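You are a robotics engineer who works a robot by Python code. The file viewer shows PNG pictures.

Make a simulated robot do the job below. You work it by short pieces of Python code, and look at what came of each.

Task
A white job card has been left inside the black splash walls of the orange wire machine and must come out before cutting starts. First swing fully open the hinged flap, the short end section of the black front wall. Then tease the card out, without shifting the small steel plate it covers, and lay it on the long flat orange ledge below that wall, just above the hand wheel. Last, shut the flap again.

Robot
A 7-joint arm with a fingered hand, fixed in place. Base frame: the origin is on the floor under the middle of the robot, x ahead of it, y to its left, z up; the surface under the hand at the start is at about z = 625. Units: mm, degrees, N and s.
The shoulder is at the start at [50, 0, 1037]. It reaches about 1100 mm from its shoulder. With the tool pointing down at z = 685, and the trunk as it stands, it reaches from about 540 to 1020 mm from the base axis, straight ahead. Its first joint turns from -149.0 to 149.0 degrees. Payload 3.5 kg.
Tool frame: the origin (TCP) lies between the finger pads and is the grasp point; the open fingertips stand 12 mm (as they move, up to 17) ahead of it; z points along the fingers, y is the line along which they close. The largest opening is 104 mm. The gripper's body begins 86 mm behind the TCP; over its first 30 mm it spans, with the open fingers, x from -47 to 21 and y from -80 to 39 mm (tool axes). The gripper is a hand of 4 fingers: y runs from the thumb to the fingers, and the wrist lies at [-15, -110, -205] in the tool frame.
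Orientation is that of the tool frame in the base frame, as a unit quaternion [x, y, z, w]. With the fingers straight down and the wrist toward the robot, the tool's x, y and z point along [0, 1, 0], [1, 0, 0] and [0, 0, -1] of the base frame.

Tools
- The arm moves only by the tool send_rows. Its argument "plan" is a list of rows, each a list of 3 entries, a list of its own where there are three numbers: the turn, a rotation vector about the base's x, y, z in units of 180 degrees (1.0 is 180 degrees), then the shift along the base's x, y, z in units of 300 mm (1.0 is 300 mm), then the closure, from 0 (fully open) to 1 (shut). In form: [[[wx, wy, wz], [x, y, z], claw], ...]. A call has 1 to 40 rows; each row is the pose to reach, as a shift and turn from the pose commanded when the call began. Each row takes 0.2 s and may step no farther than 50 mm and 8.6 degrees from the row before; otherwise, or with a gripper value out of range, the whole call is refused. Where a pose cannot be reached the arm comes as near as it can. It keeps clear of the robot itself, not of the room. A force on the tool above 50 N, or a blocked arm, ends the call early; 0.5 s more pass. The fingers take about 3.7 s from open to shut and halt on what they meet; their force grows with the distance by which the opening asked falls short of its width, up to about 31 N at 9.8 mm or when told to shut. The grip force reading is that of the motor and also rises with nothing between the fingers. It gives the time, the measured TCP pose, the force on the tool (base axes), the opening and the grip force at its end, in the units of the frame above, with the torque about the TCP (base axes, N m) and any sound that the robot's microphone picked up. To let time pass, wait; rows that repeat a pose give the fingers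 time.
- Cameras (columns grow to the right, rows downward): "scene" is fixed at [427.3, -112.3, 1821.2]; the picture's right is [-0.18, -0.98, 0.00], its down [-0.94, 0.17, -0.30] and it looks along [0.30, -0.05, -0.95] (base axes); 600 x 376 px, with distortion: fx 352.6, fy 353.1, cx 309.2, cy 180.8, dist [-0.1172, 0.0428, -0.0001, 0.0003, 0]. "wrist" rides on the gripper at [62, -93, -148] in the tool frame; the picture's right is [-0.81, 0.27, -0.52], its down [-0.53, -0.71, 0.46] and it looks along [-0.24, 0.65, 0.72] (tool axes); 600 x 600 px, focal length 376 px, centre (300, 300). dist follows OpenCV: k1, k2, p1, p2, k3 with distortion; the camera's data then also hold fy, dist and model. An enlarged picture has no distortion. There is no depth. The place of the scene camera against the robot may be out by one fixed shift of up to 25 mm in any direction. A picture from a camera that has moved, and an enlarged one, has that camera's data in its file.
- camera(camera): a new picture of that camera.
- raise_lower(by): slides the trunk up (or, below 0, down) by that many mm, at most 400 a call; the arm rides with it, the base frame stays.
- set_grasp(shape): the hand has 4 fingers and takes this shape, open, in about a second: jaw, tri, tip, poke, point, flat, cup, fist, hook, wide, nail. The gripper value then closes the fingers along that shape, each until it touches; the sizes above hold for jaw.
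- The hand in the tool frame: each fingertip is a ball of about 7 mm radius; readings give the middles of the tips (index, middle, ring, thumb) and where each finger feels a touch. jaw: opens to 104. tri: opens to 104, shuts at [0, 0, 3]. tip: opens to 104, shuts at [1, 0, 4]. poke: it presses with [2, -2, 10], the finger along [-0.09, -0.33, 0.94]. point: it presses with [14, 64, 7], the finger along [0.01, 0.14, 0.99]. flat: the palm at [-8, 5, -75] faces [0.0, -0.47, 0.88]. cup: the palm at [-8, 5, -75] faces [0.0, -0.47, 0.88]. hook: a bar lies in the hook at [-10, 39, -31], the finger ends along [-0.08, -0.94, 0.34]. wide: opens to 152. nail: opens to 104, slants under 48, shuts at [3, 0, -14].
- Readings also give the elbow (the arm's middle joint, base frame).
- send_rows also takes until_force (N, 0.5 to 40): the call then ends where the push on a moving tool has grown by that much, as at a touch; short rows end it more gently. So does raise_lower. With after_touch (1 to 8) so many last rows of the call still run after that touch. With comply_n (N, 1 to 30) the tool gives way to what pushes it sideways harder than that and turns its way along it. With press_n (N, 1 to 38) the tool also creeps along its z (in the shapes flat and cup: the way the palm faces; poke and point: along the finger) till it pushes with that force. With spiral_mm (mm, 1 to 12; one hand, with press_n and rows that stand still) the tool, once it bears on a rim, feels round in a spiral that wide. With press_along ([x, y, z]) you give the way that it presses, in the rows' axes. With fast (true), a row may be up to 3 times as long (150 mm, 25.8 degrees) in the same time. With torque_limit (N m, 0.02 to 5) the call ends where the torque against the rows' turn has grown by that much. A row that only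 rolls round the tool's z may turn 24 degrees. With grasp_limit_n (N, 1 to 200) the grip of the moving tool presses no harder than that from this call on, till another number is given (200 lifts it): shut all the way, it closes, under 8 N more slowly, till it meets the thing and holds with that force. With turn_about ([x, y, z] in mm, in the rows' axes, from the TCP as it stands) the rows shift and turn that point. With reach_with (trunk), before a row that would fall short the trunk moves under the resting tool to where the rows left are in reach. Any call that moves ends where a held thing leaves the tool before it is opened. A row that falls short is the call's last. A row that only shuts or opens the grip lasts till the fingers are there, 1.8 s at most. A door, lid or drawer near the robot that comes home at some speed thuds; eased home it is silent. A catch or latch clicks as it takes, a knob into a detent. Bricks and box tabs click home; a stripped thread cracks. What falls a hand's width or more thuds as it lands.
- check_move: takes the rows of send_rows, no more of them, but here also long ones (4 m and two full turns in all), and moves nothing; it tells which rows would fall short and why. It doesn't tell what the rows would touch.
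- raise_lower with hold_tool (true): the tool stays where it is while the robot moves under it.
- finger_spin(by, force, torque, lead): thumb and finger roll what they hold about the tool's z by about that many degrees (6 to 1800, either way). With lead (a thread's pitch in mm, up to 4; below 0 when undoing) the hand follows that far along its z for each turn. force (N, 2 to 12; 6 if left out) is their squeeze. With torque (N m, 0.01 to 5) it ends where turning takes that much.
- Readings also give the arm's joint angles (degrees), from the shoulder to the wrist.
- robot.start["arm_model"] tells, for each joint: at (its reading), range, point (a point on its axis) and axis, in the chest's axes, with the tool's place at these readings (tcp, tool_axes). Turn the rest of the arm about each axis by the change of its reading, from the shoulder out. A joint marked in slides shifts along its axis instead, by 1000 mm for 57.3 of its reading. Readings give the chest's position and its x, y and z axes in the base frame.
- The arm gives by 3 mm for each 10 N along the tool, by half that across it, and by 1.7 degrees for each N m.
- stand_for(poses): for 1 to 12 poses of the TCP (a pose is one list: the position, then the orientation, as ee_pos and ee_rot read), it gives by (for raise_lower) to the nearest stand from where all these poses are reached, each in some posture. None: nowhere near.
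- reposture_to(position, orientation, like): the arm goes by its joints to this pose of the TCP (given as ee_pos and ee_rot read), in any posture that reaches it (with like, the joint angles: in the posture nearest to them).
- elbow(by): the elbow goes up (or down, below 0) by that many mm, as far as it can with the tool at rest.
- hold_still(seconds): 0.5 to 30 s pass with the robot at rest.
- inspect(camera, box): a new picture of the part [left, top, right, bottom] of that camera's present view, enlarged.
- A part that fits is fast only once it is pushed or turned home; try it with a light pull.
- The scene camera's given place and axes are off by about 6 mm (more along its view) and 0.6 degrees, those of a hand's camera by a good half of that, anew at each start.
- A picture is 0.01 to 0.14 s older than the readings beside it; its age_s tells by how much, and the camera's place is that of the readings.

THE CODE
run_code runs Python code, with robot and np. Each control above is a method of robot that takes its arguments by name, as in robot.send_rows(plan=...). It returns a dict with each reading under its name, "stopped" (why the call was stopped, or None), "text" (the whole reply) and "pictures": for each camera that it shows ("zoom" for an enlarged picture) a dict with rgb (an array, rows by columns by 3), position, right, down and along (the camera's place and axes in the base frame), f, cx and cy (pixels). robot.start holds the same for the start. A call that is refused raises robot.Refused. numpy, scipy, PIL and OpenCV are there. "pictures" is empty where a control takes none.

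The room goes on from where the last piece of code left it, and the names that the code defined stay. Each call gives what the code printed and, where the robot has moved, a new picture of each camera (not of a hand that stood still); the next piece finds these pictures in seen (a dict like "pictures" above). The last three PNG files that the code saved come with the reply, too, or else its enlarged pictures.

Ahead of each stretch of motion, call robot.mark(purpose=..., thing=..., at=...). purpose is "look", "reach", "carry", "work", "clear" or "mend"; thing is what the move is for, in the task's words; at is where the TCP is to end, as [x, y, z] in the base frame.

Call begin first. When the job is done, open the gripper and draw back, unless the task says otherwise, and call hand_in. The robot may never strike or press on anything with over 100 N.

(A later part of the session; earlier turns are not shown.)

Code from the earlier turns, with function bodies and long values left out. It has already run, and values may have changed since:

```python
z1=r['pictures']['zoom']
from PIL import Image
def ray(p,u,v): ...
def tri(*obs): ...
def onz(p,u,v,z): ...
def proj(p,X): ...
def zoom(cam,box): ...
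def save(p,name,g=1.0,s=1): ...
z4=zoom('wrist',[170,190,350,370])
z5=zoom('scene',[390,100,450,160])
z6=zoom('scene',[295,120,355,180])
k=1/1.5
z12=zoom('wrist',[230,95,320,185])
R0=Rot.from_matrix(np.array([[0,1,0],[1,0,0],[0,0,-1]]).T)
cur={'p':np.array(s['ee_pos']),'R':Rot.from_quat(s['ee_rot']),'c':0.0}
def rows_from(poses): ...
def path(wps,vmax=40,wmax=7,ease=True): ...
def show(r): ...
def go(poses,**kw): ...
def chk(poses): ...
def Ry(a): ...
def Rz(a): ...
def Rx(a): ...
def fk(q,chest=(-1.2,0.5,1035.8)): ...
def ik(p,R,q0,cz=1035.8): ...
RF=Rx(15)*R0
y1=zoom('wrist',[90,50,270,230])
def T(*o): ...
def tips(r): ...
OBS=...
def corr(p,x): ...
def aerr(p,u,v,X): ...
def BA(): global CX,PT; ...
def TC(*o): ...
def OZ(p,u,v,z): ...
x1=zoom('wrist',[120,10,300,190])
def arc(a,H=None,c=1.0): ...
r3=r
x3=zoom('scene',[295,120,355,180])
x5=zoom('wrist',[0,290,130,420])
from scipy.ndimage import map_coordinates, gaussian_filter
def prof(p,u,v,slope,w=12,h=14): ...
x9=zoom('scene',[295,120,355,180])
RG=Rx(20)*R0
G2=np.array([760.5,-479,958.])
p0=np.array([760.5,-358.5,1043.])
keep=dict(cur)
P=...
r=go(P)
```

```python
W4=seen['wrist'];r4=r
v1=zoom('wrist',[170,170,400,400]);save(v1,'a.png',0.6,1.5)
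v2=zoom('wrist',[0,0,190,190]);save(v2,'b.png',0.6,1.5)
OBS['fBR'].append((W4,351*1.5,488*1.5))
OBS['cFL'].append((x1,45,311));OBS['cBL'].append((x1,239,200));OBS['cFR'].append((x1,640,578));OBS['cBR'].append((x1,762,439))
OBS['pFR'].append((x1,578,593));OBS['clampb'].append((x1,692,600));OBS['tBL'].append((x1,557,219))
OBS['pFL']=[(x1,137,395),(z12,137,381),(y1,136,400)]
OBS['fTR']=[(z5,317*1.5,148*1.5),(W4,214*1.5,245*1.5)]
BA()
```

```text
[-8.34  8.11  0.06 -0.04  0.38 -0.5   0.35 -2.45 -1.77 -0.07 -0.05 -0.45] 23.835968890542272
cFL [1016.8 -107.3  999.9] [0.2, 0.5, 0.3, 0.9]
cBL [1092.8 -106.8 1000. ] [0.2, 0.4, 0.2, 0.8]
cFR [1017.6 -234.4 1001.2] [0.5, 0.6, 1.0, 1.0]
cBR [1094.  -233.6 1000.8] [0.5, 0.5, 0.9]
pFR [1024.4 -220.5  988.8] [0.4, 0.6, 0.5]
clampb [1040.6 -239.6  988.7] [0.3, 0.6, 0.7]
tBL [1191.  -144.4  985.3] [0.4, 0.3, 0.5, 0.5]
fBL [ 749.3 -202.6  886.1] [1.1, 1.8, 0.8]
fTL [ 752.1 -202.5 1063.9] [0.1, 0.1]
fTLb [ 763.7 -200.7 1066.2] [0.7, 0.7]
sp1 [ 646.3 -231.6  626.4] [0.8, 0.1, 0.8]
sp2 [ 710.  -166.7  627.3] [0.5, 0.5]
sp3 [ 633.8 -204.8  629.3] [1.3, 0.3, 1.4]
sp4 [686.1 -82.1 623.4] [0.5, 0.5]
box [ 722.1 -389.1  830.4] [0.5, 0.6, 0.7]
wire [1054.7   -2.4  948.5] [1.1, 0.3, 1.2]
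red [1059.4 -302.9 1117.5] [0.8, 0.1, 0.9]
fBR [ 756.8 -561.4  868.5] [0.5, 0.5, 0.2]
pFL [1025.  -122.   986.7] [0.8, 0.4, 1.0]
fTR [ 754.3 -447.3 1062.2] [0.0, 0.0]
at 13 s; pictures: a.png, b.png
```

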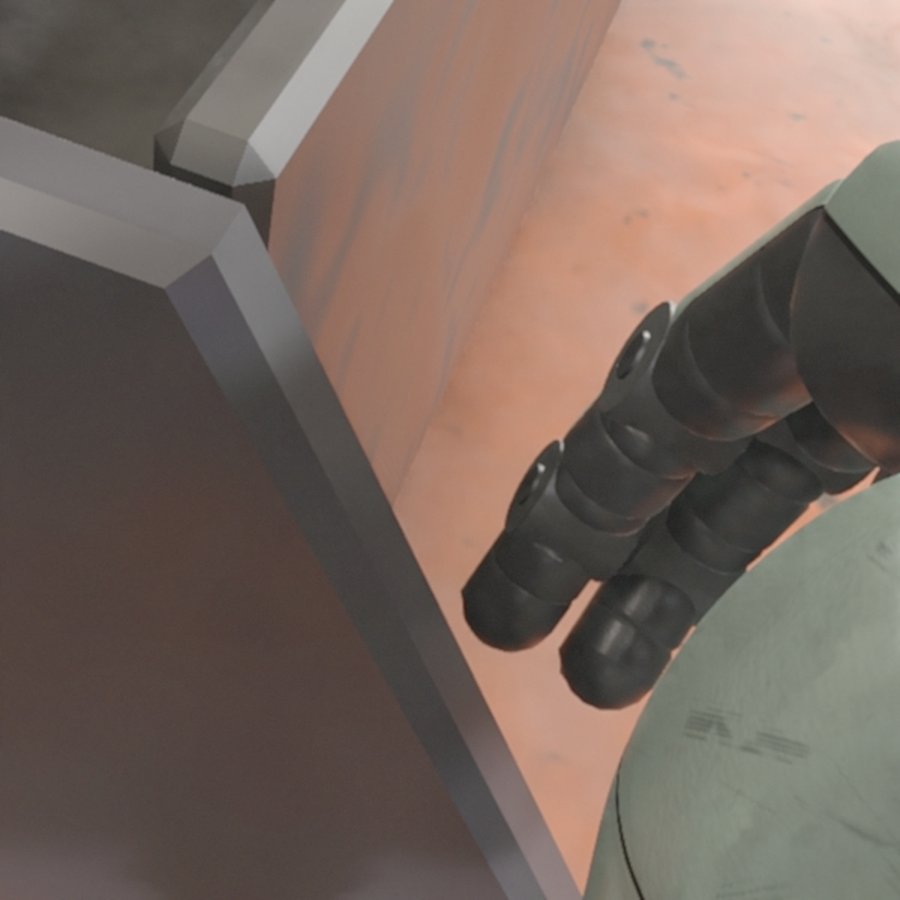

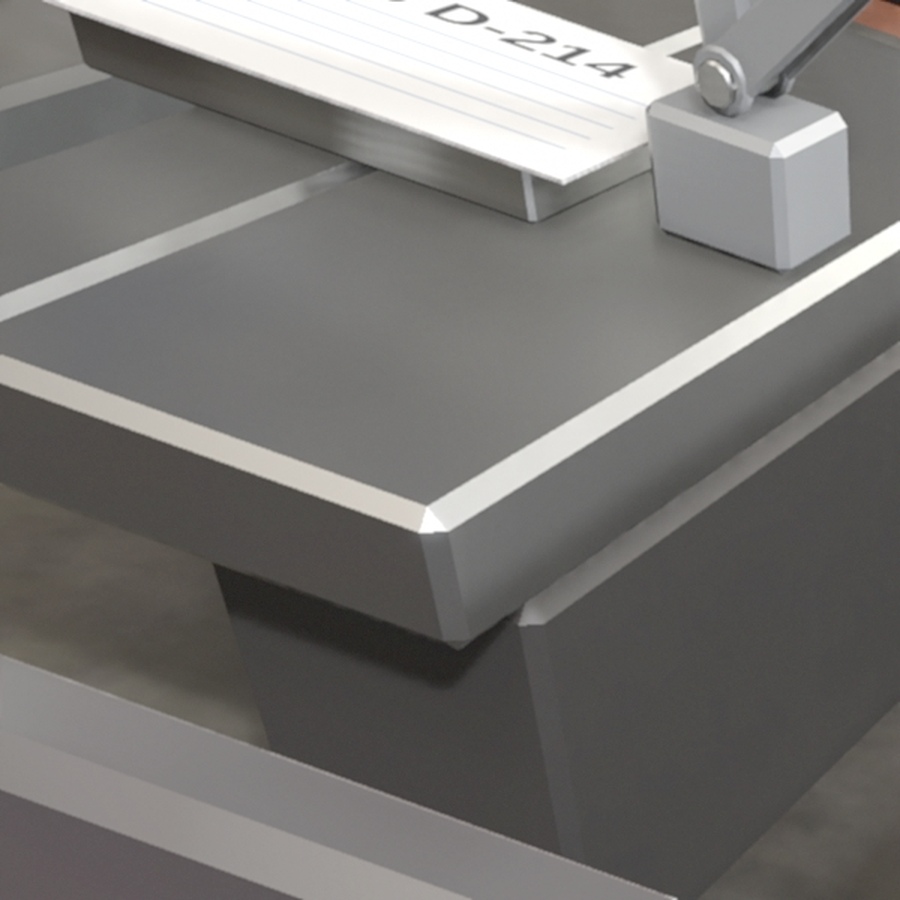

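```python
P=path([(G2,RG,0.65)],vmax=20)+[(G2,RG,1.0)]
r=go(P,grasp_limit_n=20)
H2=np.array([756.,-200,958])
def arc(a,c=1.0,t=20,H=None):
    H=H2 if H is None else H
    Q=Rz(-a);return (H+Q.apply(G2-H),Q*Rx(t)*R0,c)
if 7<r['grip_width']<16:
    robot.mark(purpose='work',thing='hinged flap',at=list(arc(6)[0]))
    r=go([arc(a) for a in (0.3,0.7,1.2,1.8,2.5,3.3,4.2,5.1,6)],until_force=15)
    x8=zoom('scene',[300,90,460,190]);save({'rgb':np.vstack([z1['rgb'],x8['rgb']])},'a.png',0.6,1.5)
def walltilt():
    x9=zoom('scene',[295,120,355,180])
    print('wall top px',[(u,float(round(prof(x9,u,v+4,-0.16,h=9)-prof(z6,u,v,-0.16,h=7),2))) for u,v in [(u,136-43*u/270) for u in (30,130,240)]]);return x9
x9=walltilt()
```

```text
t: 15.7
ee_pos: [761.5, -480.3, 959.2]
ee_rot: [0.697, 0.696, 0.124, -0.122]
wrist_force: [3.6, -2.0, -0.6]
moment: [-0.03, -0.07, 0.03]
grip_width: 6.7
finger_force: 20.0
shape: jaw
fingertips: [[8.4, 9.6, 4.9], [-11.0, 11.4, 3.9], [-27.7, 10.9, 0.4], [1.5, -11.3, 3.2]]
touch: [[8.1, 5.8, 5.3], [-11.3, 6.1, 2.5], [-28.1, 5.8, 1.2], [0.9, -7.2, 3.6]]
joint angles: [43.2, 97.7, 12.5, 12.2, 38.3, -81.2, -36.8]
elbow: [576.8, -497.0, 1134.9]
joints allow a turn about the tool's z of: [110.0, -20.0]
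trunk travel left (down, up): [-522.0, 188.0]
chest position: [-0.3, -0.0, 1035.6]
chest axes: [[1.0, 0.0, -0.0001], [0.0, 1.0, 0.0006], [0.0001, -0.0006, 1.0]]
wall top px [(30, 0.5), (130, 0.55), (240, 0.55)]
at 16 s; pictures: scene, wrist, 061_zoom.png
```

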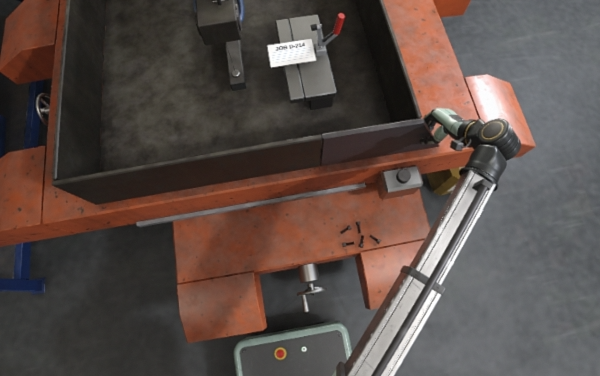

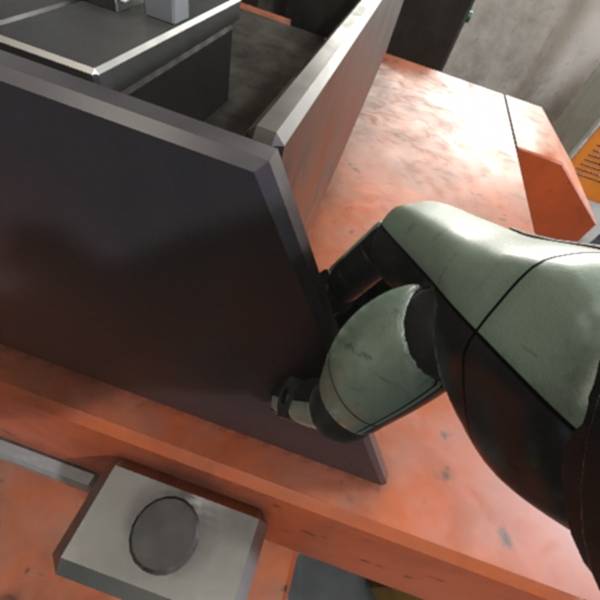

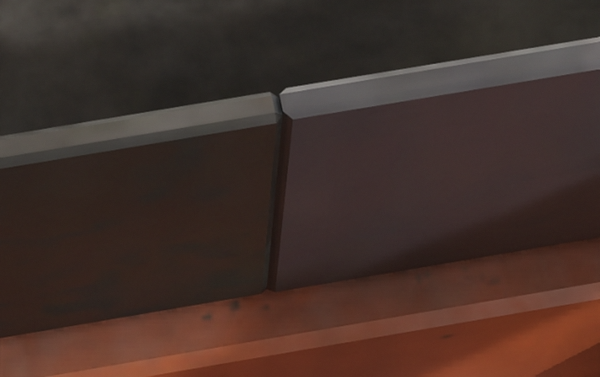

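```python
robot.mark(purpose='work',thing='hinged flap',at=list(arc(6)[0]))
r=go([arc(a) for a in (0.3,0.7,1.2,1.8,2.5,3.3,4.2,5.1,6)],until_force=18)
x9=walltilt()
x8=zoom('scene',[300,90,460,190]);save({'rgb':np.vstack([z1['rgb'],x8['rgb']])},'a.png',0.6,1.5)
```

```text
t: 17.5
ee_pos: [758.4, -478.6, 960.1]
ee_rot: [0.706, 0.686, 0.131, -0.115]
wrist_force: [6.6, 0.8, -0.3]
moment: [0.05, -0.16, 0.15]
grip_width: 6.4
finger_force: 19.8
shape: jaw
fingertips: [[3.4, 12.2, 4.8], [-11.5, 13.4, 5.3], [-28.5, 14.0, 1.2], [-1.4, -9.0, 1.4]]
touch: [[2.0, 8.6, 5.0], [-11.1, 8.7, 5.0], [-28.3, 11.0, 0.9], [-0.3, -4.5, 1.8]]
joint angles: [43.3, 97.7, 12.2, 12.0, 38.5, -79.8, -35.6]
elbow: [570.0, -491.0, 1135.4]
joints allow a turn about the tool's z of: [110.0, -30.0]
trunk travel left (down, up): [-522.0, 188.0]
chest position: [-0.2, 0.3, 1035.5]
chest axes: [[1.0, -0.0004, -0.0004], [0.0004, 1.0, 0.0004], [0.0004, -0.0004, 1.0]]
stopped in row 7: the force on the tool changed by as much as was asked; the commanded pose now lies on the row's line, as far along as the tool got
wall top px [(30, 0.6), (130, 0.65), (240, 0.7)]
at 18 s; pictures: scene, wrist, a.png
```

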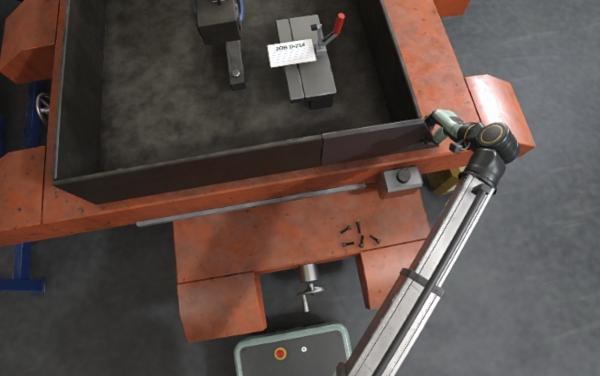

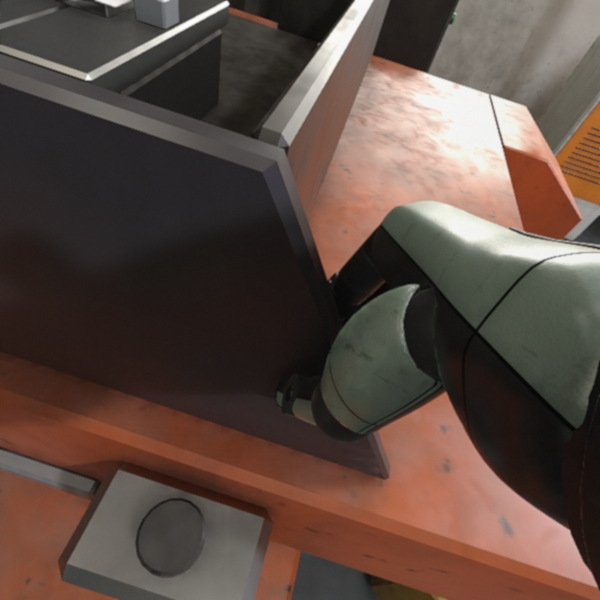

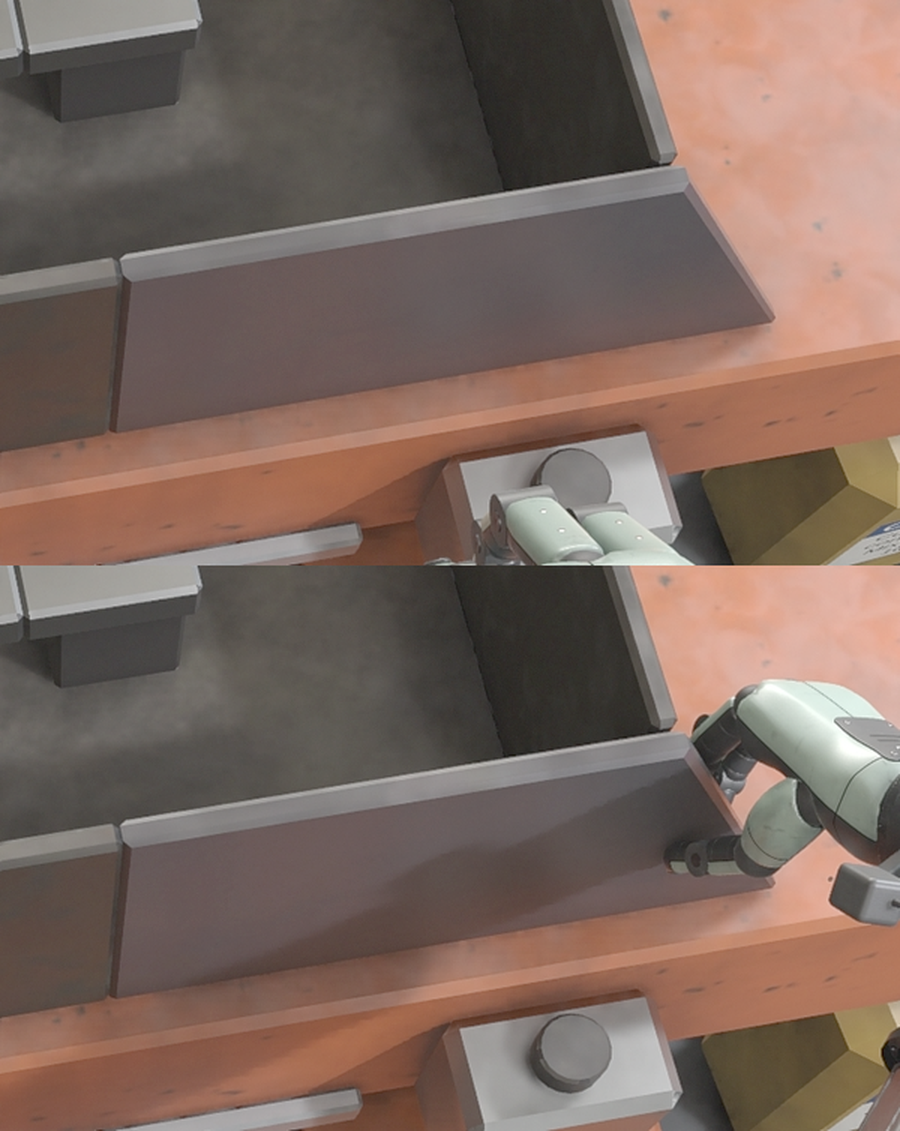

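```python
r5=r
u5=zoom('scene',[390,100,450,160]);u6=zoom('scene',[295,120,355,180])
def crop(p,box,sc=6,g=0.55):
    a=(255*(p['rgb']/255.)**g).astype(np.uint8);im=Image.fromarray(a).crop(box);return np.array(im.resize((im.width*sc,im.height*sc),Image.BICUBIC))
rowsI=[]
for A,B,box in [(z6,u6,(255,80,305,130)),(z6,u6,(245,260,295,310)),(z5,u5,(285,100,335,150)),(z5,u5,(385,260,435,310))]:
    a,b=crop(A,box),crop(B,box);d=np.clip(128+4*(b.astype(float)-a),0,255).astype(np.uint8);rowsI.append(np.hstack([a,b,d]))
Image.fromarray(np.vstack(rowsI)).save('a.png')
d=np.clip(128+6*(x8['rgb'].astype(float)-z1['rgb']),0,255).astype(np.uint8);Image.fromarray(d).resize((1200,754),Image.BICUBIC).save('b.png')
```

```text
at 18 s; pictures: a.png, b.png
```

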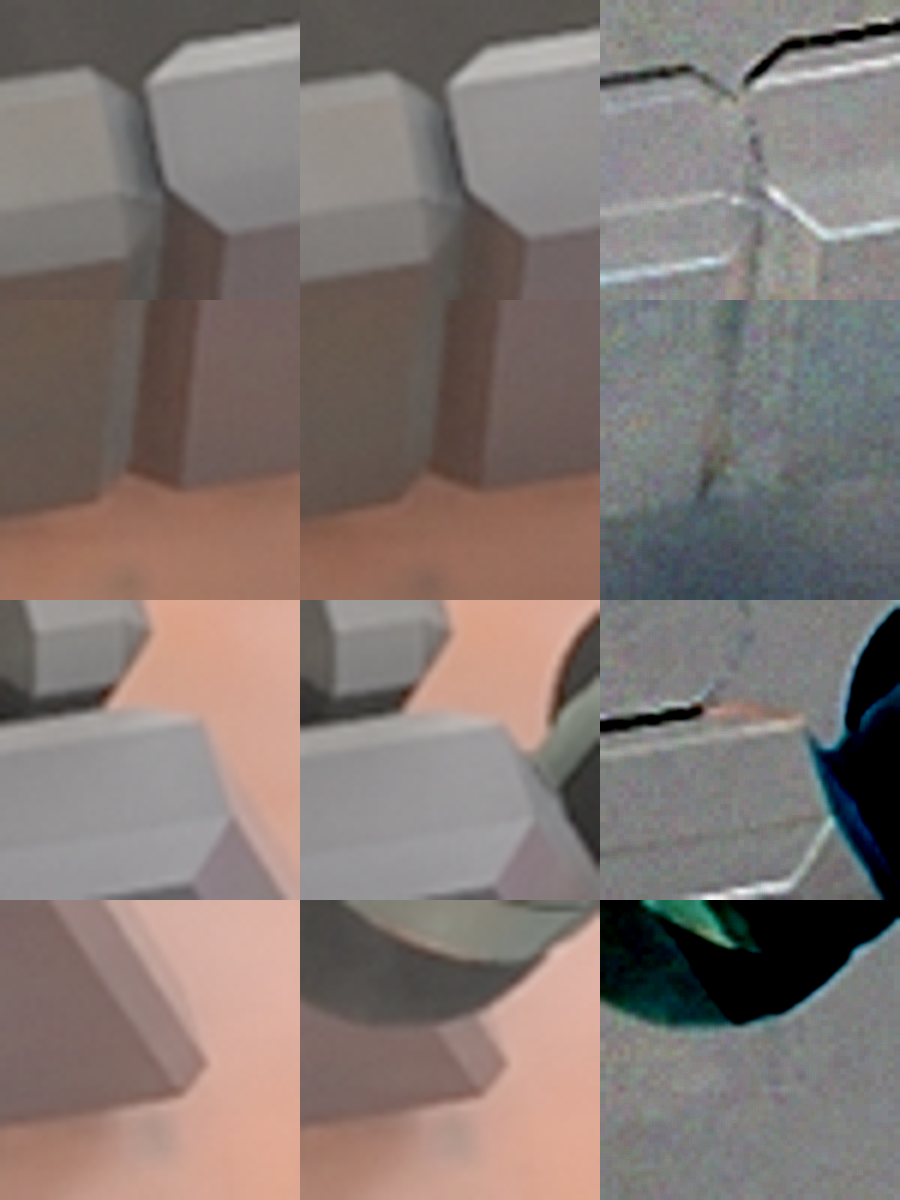

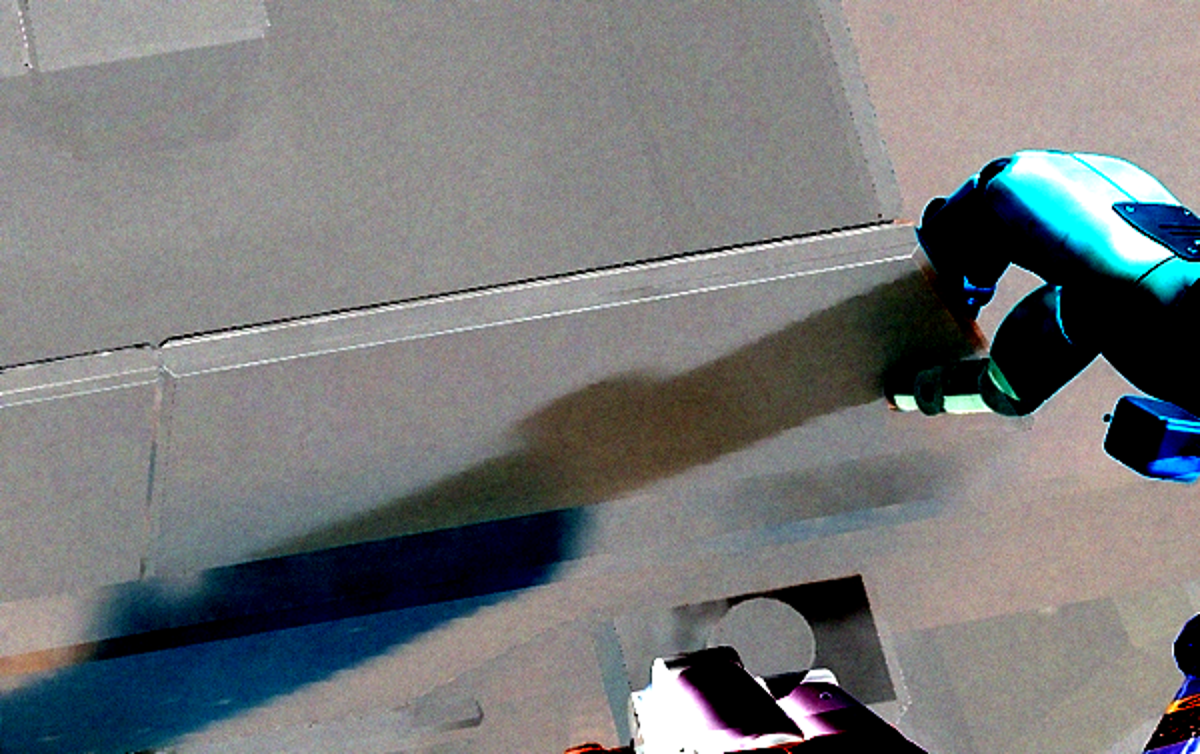

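```python
import os,glob
print(sorted(glob.glob('*zoom.png'))[-14:])
def edge(p,u,v,slope=-0.16,w=25,lo_=-4,hi_=9):
    g=p['rgb'].astype(float).mean(2)
    vs=np.arange(lo_,hi_+.01,0.02);us=np.arange(-w,w+1)
    a=np.mean([map_coordinates(g,[v+vs+slope*du,np.full_like(vs,u+du)],order=3) for du in us],0)
    d=gaussian_filter(a,30,order=1,mode='nearest');return v+vs[np.argmax(d)]
ims={'pull1':x3,'push':{'rgb':np.array(Image.open('053_zoom.png').convert('RGB'))},'grip2':{'rgb':np.array(Image.open('061_zoom.png').convert('RGB'))},'pull2':u6}
for n,p in ims.items():
    print(n,'wall',[float(round(edge(p,u,v)-edge(z6,u,v),2)) for u,v in [(u,136-43*u/270) for u in (40,130,230)]],'flap',[float(round(edge(p,u,v)-edge(z6,u,v),2)) for u,v in [(u,87-50*(u-286)/314) for u in (330,440,560)]])
```

```text
[]
Traceback (most recent call last):
  File "code23", line 9, in <module>
    ims={'pull1':x3,'push':{'rgb':np.array(Image.open('053_zoom.png').convert('RGB'))},'grip2':{'rgb':np.array(Image.open('061_zoom.png').convert('RGB'))},'pull2':u6}
                                           ~~~~~~~~~~^^^^^^^^^^^^^^^^
FileNotFoundError: [Errno 2] No such file or directory: '053_zoom.png'
at 18 s; pictures: none, as the robot has not moved
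```

```python
def rel(p):
    print('wall',[float(round(edge(p,u,v)-edge(z6,u,v),2)) for u,v in [(u,136-43*u/270) for u in (40,130,230)]],'flap',[float(round(edge(p,u,v)-edge(z6,u,v),2)) for u,v in [(u,87-50*(u-286)/314) for u in (330,440,560)]])
rel(x3);rel(u6)
a1=zoom('wrist',[200,70,340,210]);save(a1,'a.png',0.5,1.5)
a2=zoom('scene',[40,100,460,260]);save(a2,'b.png',0.5,2)
a3=zoom('wrist',[300,400,420,520]);save(a3,'c.png',0.6,1.5)
```

```text
wall [5.12, 5.12, 5.14] flap [5.14, 5.14, 5.08]
wall [0.64, 0.68, 0.66] flap [0.68, 0.68, 0.66]
at 18 s; pictures: a.png, b.png, c.png
```

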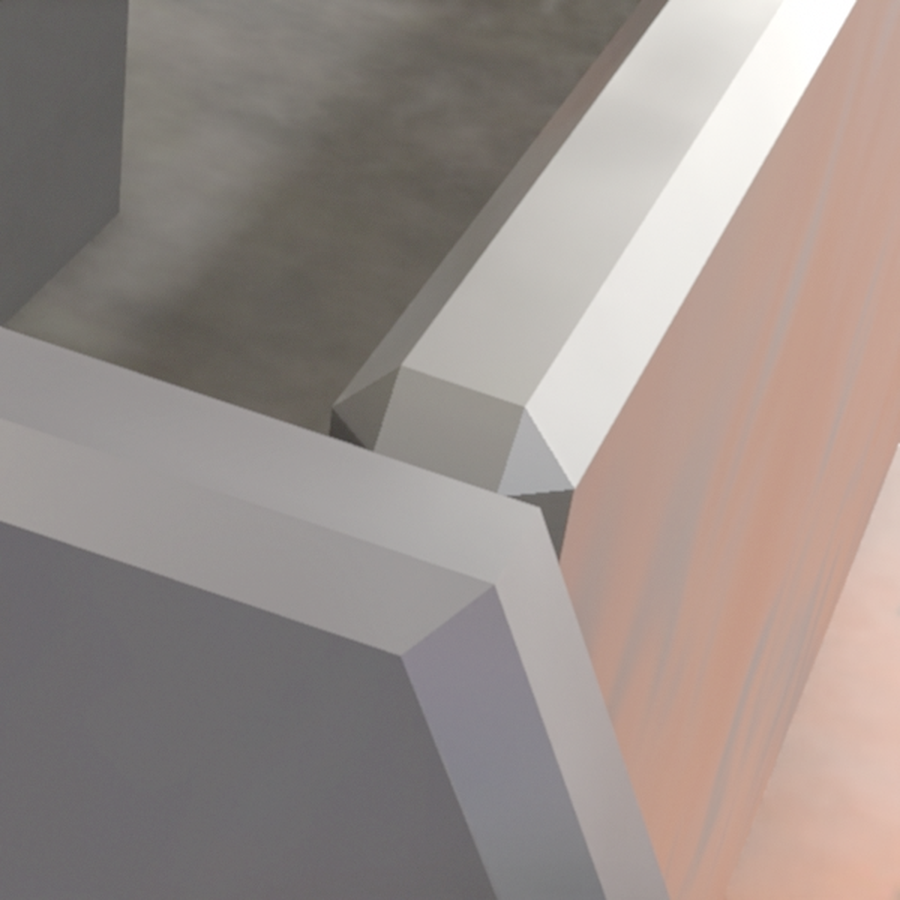

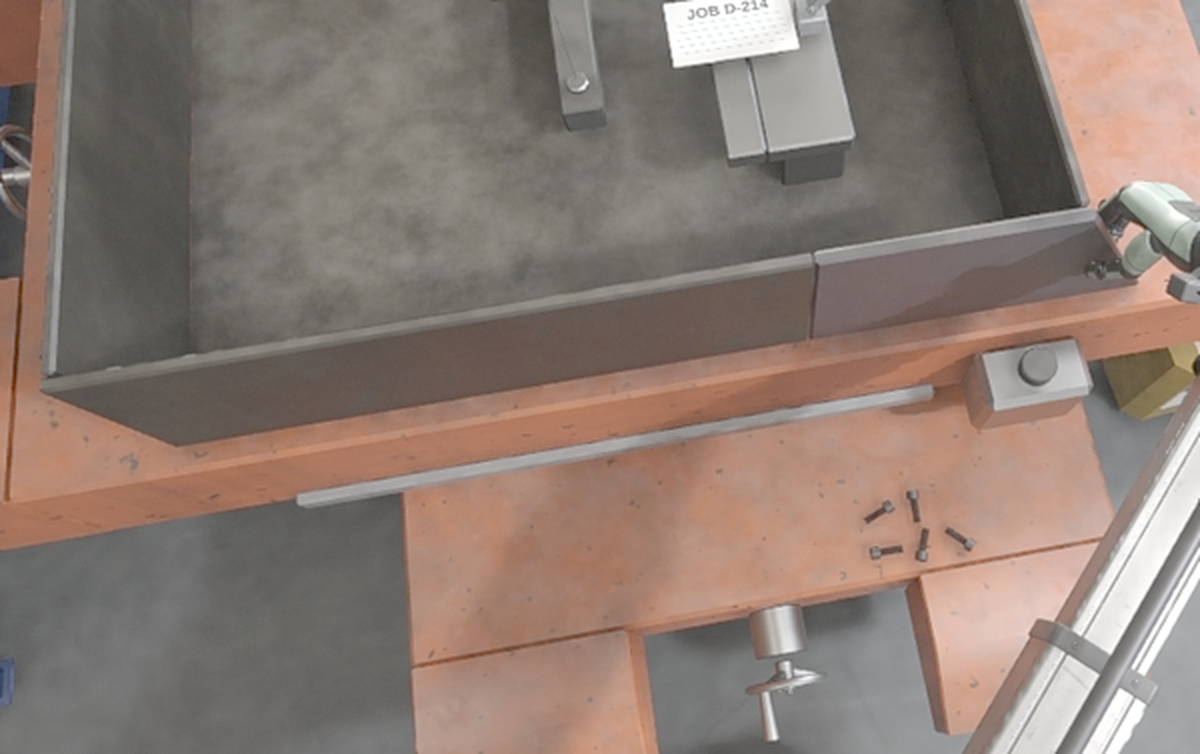

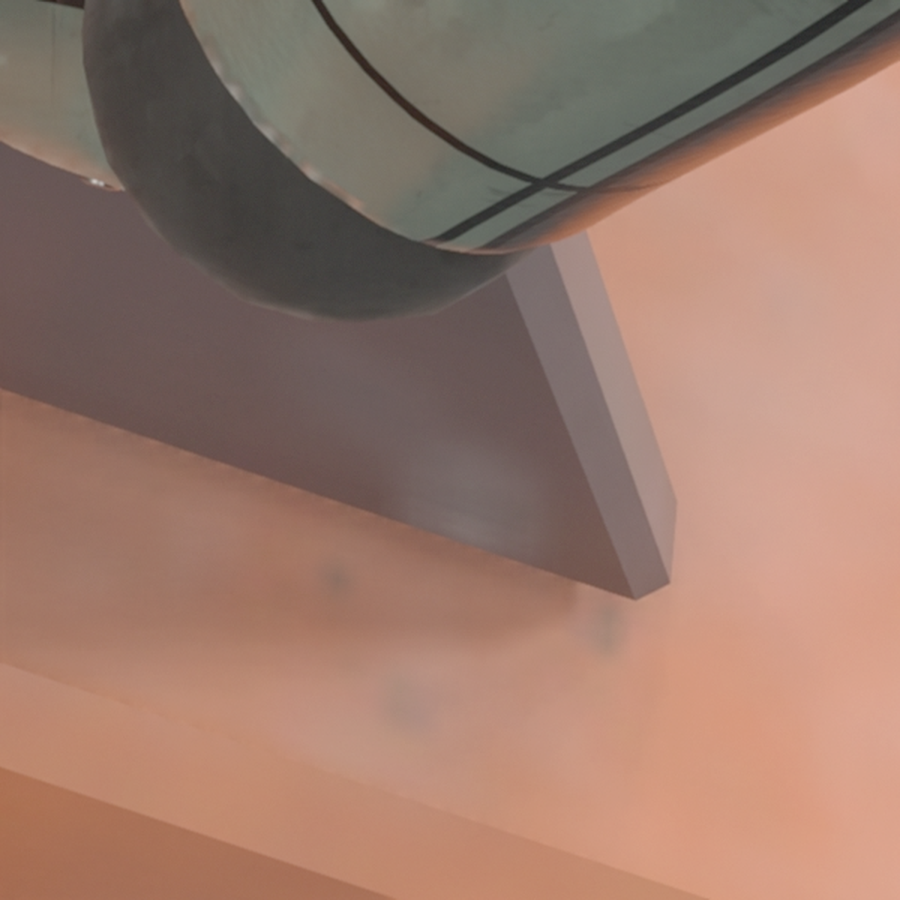

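```python
def edge2(p,u,v,slope,w=15,h=4,ch=0):
    g=p['rgb'].astype(float)[:,:,ch]
    vs=np.arange(-h,h+.01,0.02);us=np.arange(-w,w+1)
    a=np.mean([map_coordinates(g,[v+vs+slope*du,np.full_like(vs,u+du)],order=3) for du in us],0)
    d=np.abs(gaussian_filter(a,30,order=1,mode='nearest'));return v+vs[np.argmax(d)]
def far(B):
    print('top R',[float(round(edge(B,u,v)-edge(z5,u,v),2)) for u,v in [(u,168-49*u/300) for u in (40,140,240)]])
    print('bot R',[float(round(edge2(B,u,v,-.166)-edge2(z5,u,v,-.166),2)) for u,v in [(u,362-69*u/416) for u in (30,100,170,240,310,390)]])
far(u5)
print('bot L',[float(round(edge2(u6,u,v,-.166)-edge2(z6,u,v,-.166),2)) for u,v in [(u,291-53*(u-277)/323) for u in (310,400,500,570)]], [float(round(edge2(u6,u,v,-.166)-edge2(z6,u,v,-.166),2)) for u,v in [(u,337-45*u/262) for u in (30,130,230)]])
print('bot L pull1',[float(round(edge2(x3,u,v,-.166)-edge2(z6,u,v,-.166),2)) for u,v in [(u,291-53*(u-277)/323) for u in (310,400,500,570)]], [float(round(edge2(x3,u,v,-.166)-edge2(z6,u,v,-.166),2)) for u,v in [(u,337-45*u/262) for u in (30,130,230)]])
print(OZ(z6,440*1.5,62.5*1.5,1066),OZ(z6,440*1.5,(62.5+5.12)*1.5,1066))
```

```text
top R [0.64, 0.64, 0.64]
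bot R [0.08, 0.06, 0.02, 0.04, 0.02, 0.02]
bot L [0.0, 0.06, 0.14, 0.08] [0.0, 0.02, 0.02]
bot L pull1 [0.04, 0.04, 0.02, 0.02] [0.14, 0.04, 0.1]
[ 764.7 -260.8 1066. ] [ 762.6 -260.4 1066. ]
at 18 s; pictures: none, as the robot has not moved
```

```python
robot.mark(purpose='work',thing='hinged flap',at=[761,-481,974])
P=[(np.array([761,-479,959.5]),RG,1.0)]+[(np.array([761,-479-0.15*d,959.5+d]),RG,1.0) for d in (1.5,3,5,7,9,11,13,15)]
r=go(P,until_force=20)
u6b=zoom('scene',[295,120,355,180]);rel(u6b)
x8=zoom('scene',[300,90,460,190]);save({'rgb':np.vstack([z1['rgb'],x8['rgb']])},'a.png',0.6,1.5)
save({'rgb':np.vstack([z6['rgb'],u6b['rgb']])},'b.png',0.6,1.5)
```

```text
t: 19.9
ee_pos: [760.6, -481.9, 974.1]
ee_rot: [0.696, 0.696, 0.121, -0.127]
wrist_force: [-0.6, 1.8, -13.2]
moment: [0.0, -0.06, 0.01]
grip_width: 5.7
finger_force: 20.0
shape: jaw
fingertips: [[4.0, 12.3, 5.3], [-12.1, 12.6, 4.4], [-28.0, 13.6, 1.5], [-1.0, -9.6, 1.3]]
touch: [[4.5, 7.8, 5.2], [-12.4, 7.9, 5.1], [-28.0, 7.1, 1.3], [-0.6, -4.7, 2.0]]
joint angles: [43.3, 98.8, 12.6, 12.3, 37.8, -82.6, -36.1]
elbow: [579.4, -497.0, 1151.1]
joints allow a turn about the tool's z of: [100.0, -20.0]
trunk travel left (down, up): [-522.0, 188.0]
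chest position: [0.5, -0.5, 1036.3]
chest axes: [[1.0, 0.0, -0.0007], [0.0, 1.0, 0.0008], [0.0007, -0.0008, 1.0]]
wall [0.56, 0.58, 0.58] flap [0.58, 0.58, 0.56]
at 20 s; pictures: scene, wrist, a.png, b.png
```

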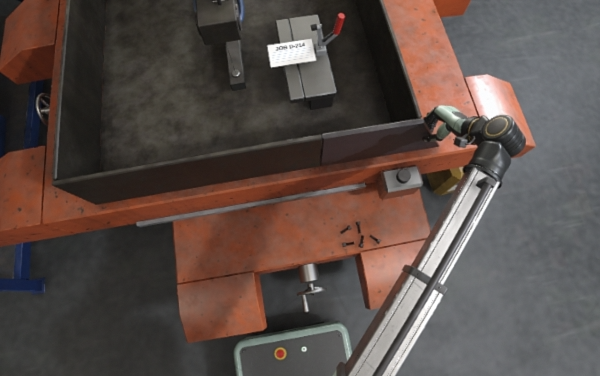

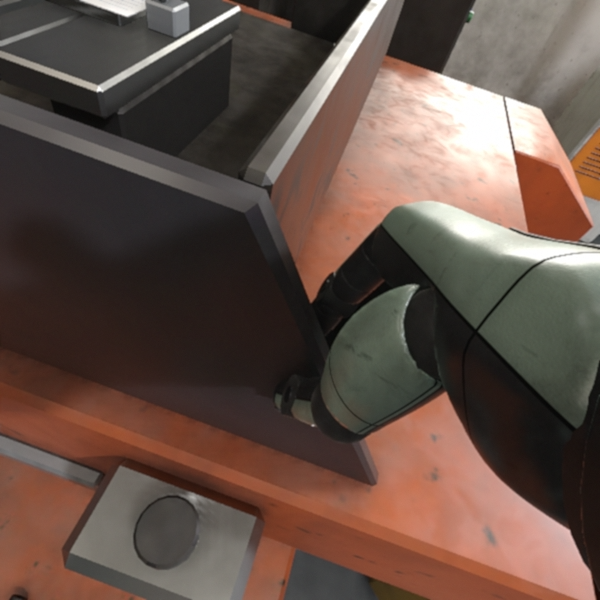

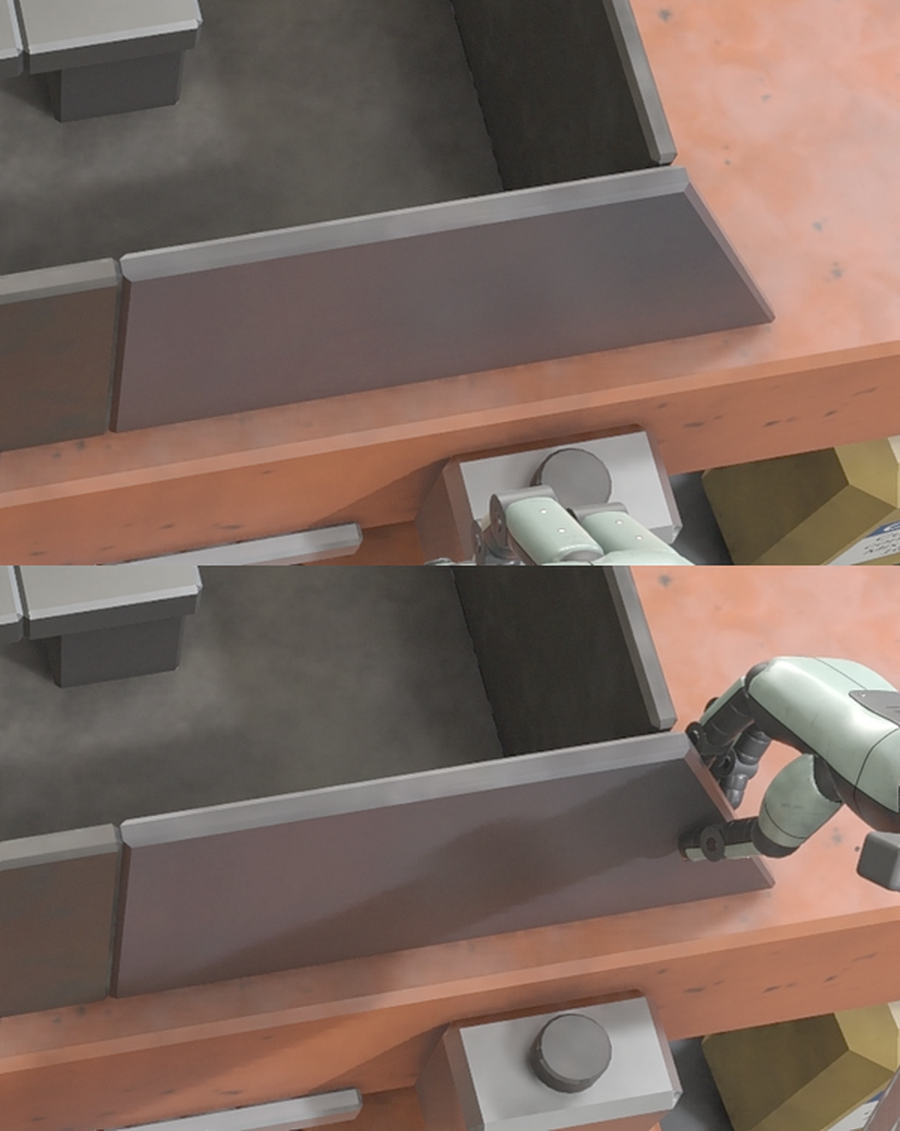

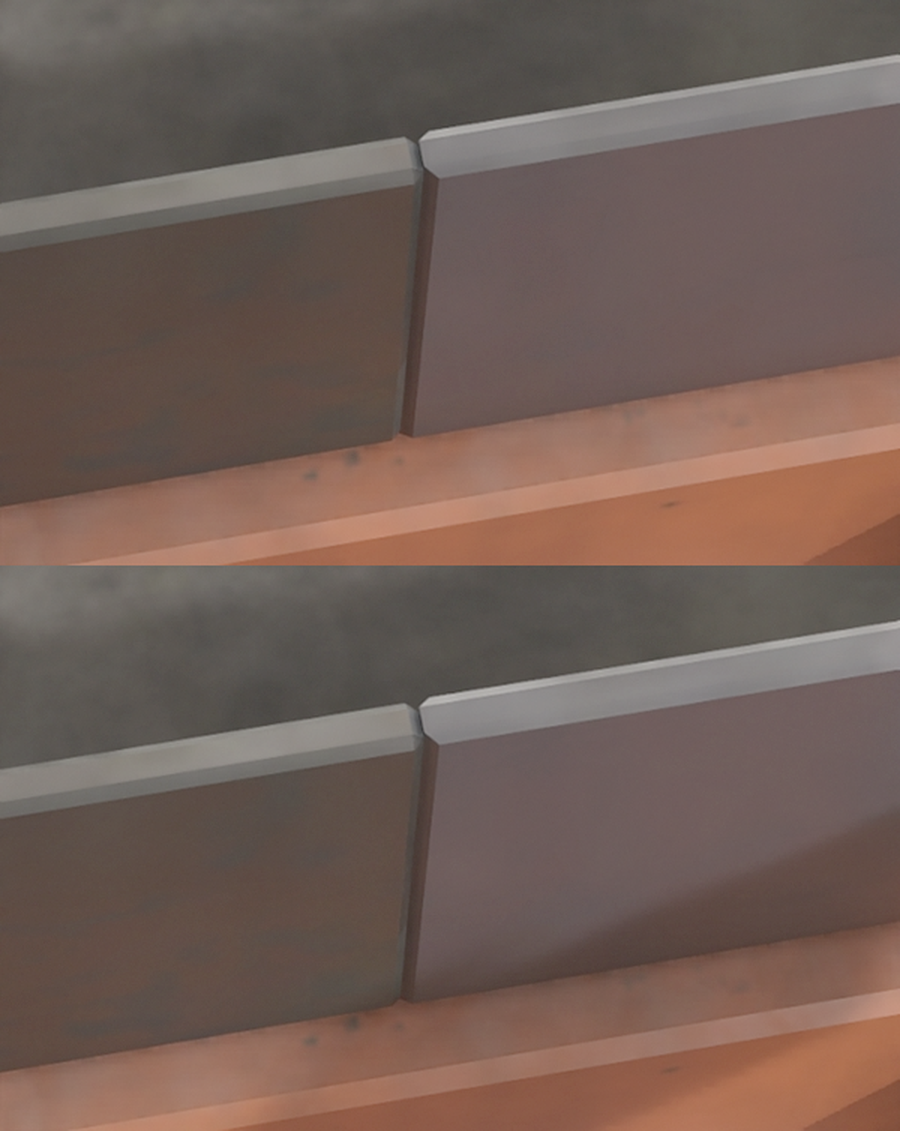

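```python
robot.mark(purpose='work',thing='hinged flap',at=[735,-480,970])
P=[(np.array([760-d,-481,970.5]),RG,1.0) for d in (1,3,6,9,12,14,16,18,20,22,24,25)]
r=go(P,until_force=36,grasp_limit_n=30)
u6c=zoom('scene',[295,120,355,180]);rel(u6c)
x8=zoom('scene',[300,90,460,190]);save({'rgb':np.vstack([z1['rgb'],x8['rgb']])},'a.png',0.6,1.5)
save({'rgb':np.vstack([z6['rgb'],u6c['rgb']])},'b.png',0.6,1.5)
```

```text
t: 22.7
ee_pos: [755.0, -482.3, 974.5]
ee_rot: [0.694, 0.699, 0.129, -0.117]
wrist_force: [11.6, 1.0, -14.3]
moment: [0.02, -0.09, 0.06]
grip_width: 4.0
finger_force: 29.3
shape: jaw
fingertips: [[6.4, 15.3, 7.2], [-11.0, 17.1, 5.4], [-28.0, 17.3, 2.1], [-0.4, -5.0, 1.9]]
touch: [[5.6, 12.9, 7.0], [-11.0, 12.7, 6.0], [-28.1, 12.1, 2.5], [0.4, 0.6, 1.2]]
joint angles: [43.8, 98.8, 12.4, 12.1, 39.1, -82.1, -37.2]
elbow: [568.8, -498.8, 1147.0]
joints allow a turn about the tool's z of: [110.0, -30.0]
trunk travel left (down, up): [-522.0, 188.0]
chest position: [1.2, -0.9, 1035.3]
chest axes: [[1.0, -0.0005, -0.0018], [0.0005, 1.0, 0.001], [0.0018, -0.001, 1.0]]
stopped in row 11: the force on the tool changed by as much as was asked; the commanded pose now lies on the row's line, as far along as the tool got
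wall [3.8, 3.78, 3.8] flap [3.8, 3.76, 3.76]
at 23 s; pictures: scene, wrist, a.png, b.png
```

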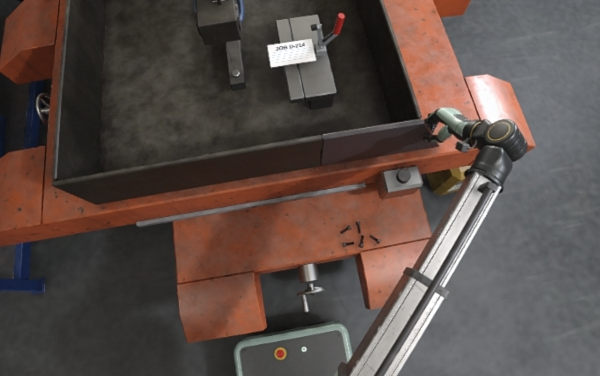

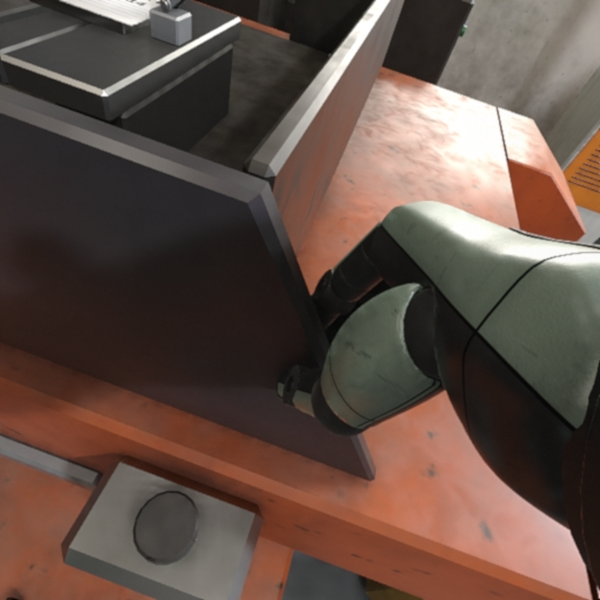

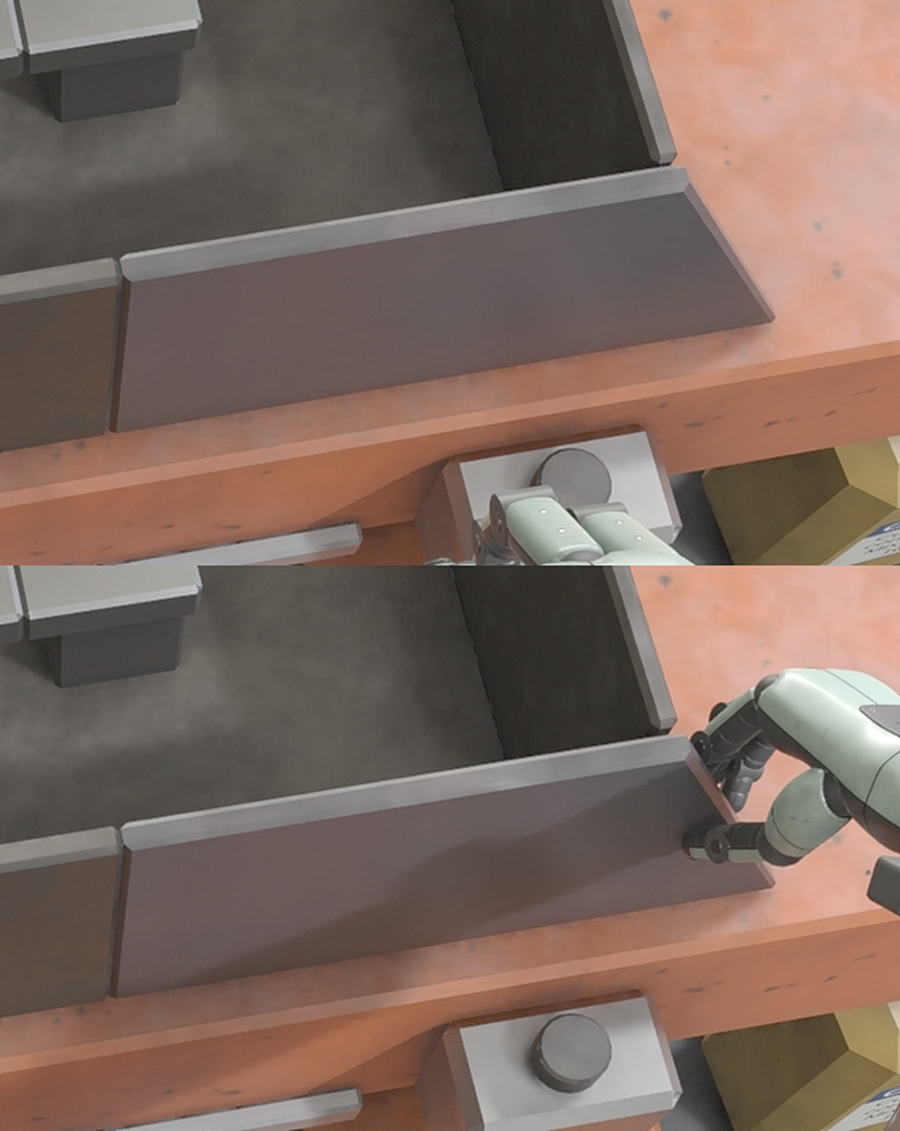

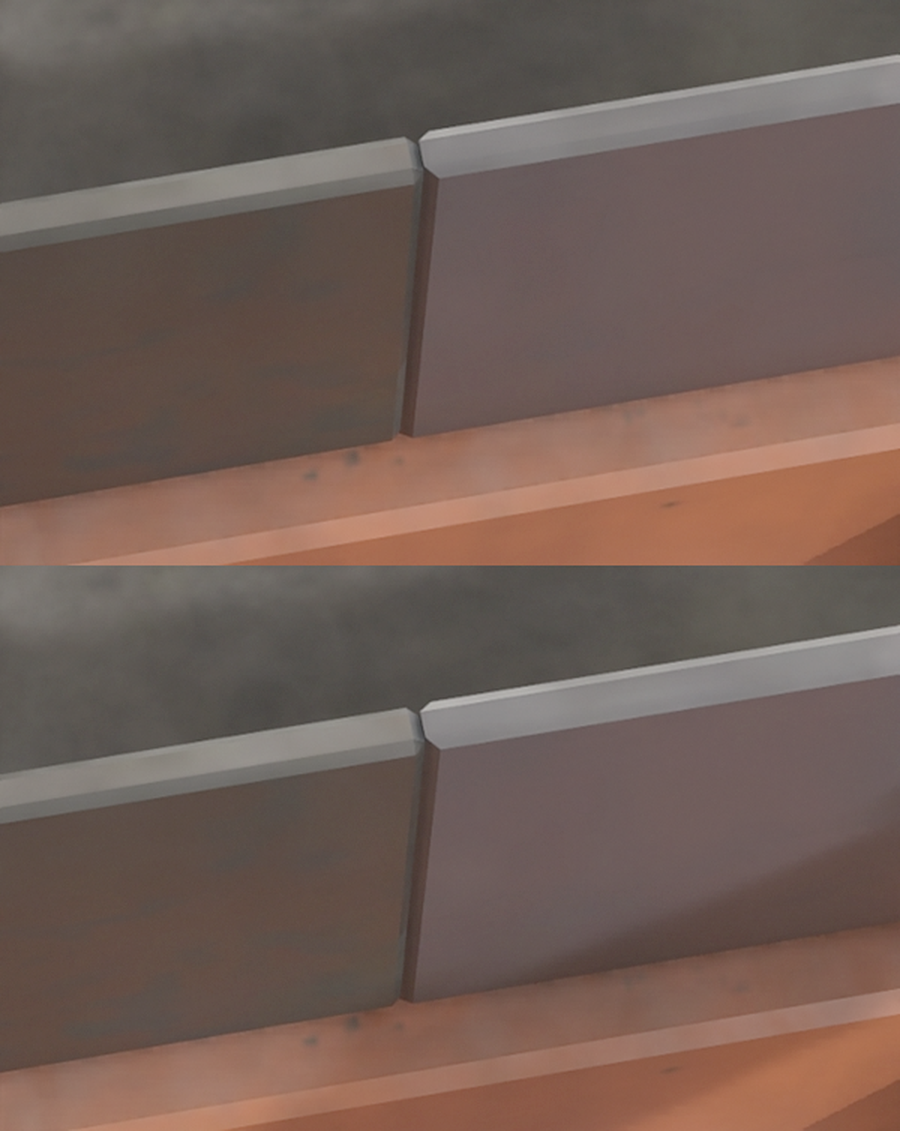

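```python
def onx(p,u,v,x):
    o,d=ray(corr(p,CX),u*k,v*k);return (o+d*(x-o[0])/d[0]).round(1)
print(onx(a3,636,600,754.5),onx(a3,0,390,754.5),onx(x5,357,769,754.5),onx(z4,120,513,754.5),onx(z6,415,436,754.5))
HB=np.array([757.,0,876])
def fold(a,G,t=0,c=1.0,lag=0):
    Q=Ry(-a);return (HB+Q.apply(G-HB),Ry(-(a-lag))*Rx(t)*R0,c)
for y in (-280,-350):
  for t in (0,15):
    G3=np.array([760.,y,1041]);q=np.array(r['joint angles']);out=[]
    for a in range(0,106,15):
        p,R,c=fold(a,G3,t);q,e=ik(p,R,q);out.append(f"{a}:({q[1]:.0f},{q[2]:.1f},{q[4]:.0f},{q[5]:.0f},{q[6]:.0f}|{e:.0f})")
    print(y,t,' '.join(out))
```

```text
[ 754.5 -556.5  876.7] [ 754.5 -498.7  874.5] [ 754.5 -199.5  867.3] [ 754.5 -203.2  875.8] [ 754.5 -204.8  868.7]
-280 0 0:(108,8.6,16,-74,-26|0) 15:(106,6.1,27,-61,-34|0) 30:(102,3.8,44,-48,-48|0) 45:(93,2.1,74,-40,-76|0) 60:(81,1.5,110,-44,-110|0) 75:(69,2.0,134,-60,-133|0) 90:(59,3.5,148,-78,-145|0) 105:(53,5.7,158,-95,-150|0)
-280 15 0:(106,9.2,29,-79,-24|0) 15:(104,6.8,41,-69,-34|0) 30:(100,4.7,58,-60,-50|0) 45:(92,3.3,80,-55,-72|0) 60:(81,2.7,104,-60,-97|0) 75:(70,3.2,123,-72,-117|0) 90:(62,4.6,136,-86,-130|0) 105:(56,6.6,146,-101,-139|0)
-350 0 0:(107,9.6,19,-75,-31|0) 15:(105,7.1,31,-63,-39|0) 30:(101,5.0,49,-52,-54|0) 45:(93,3.5,76,-46,-78|0) 60:(82,2.8,106,-50,-106|0) 75:(71,3.3,129,-63,-127|0) 90:(62,4.7,143,-79,-139|0) 105:(56,6.8,155,-95,-145|0)
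-350 15 0:(105,10.3,31,-81,-28|0) 15:(104,8.0,44,-71,-38|0) 30:(99,6.0,60,-64,-53|0) 45:(92,4.7,81,-60,-73|0) 60:(82,4.2,103,-64,-95|0) 75:(72,4.6,120,-75,-113|0) 90:(64,5.9,134,-88,-125|0) 105:(58,7.8,144,-102,-134|0)
at 23 s; pictures: none, as the robot has not moved
```

```python
HB=np.array([757.,0,873]);G3=np.array([760.,-345,1041])
robot.mark(purpose='reach',thing='hinged flap',at=list(G3))
p0=np.array([759.5,-482,974.])
keep=dict(cur);cur.update(p=p0,R=RG,c=0.55)
P=[(p0,RG,0.55)]+path([((759.5,-490,1025),RG,0.55),((759.5,-480,1092),Rx(14)*R0,0.55),((759.5,-420,1108),Rx(8)*R0,0.55),((759.5,-360,1092),Rx(2)*R0,0.55),((759.5,-345,1041),R0,0.6)],vmax=34)
P+=[(np.array([759.5,-345,1041]),R0,1.0)]
cur.update(keep)
r=go(P,grasp_limit_n=25)
```

```text
t: 28.4
ee_pos: [754.0, -344.3, 1042.4]
ee_rot: [0.709, 0.705, -0.001, 0.0]
wrist_force: [0.8, -0.4, -0.6]
moment: [-0.01, -0.05, 0.13]
grip_width: 12.3
finger_force: 24.9
shape: jaw
fingertips: [[5.7, 17.3, 4.1], [-10.5, 17.9, 2.6], [-28.1, 18.0, 0.1], [0.5, -4.9, 1.8]]
touch: [[5.8, 12.8, 4.6], [-11.1, 13.5, 2.9], [-27.6, 13.6, -0.2], [-0.5, -0.1, 2.0]]
joint angles: [31.1, 107.0, 9.4, 9.2, 18.5, -75.0, -30.6]
elbow: [561.5, -310.6, 1220.5]
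joints allow a turn about the tool's z of: [130.0, -40.0]
trunk travel left (down, up): [-522.0, 188.0]
chest position: [-0.6, 0.0, 1036.7]
chest axes: [[1.0, 0.0, 0.0], [0.0, 1.0, 0.0002], [0.0, -0.0002, 1.0]]
at 28 s; pictures: scene, wrist
```

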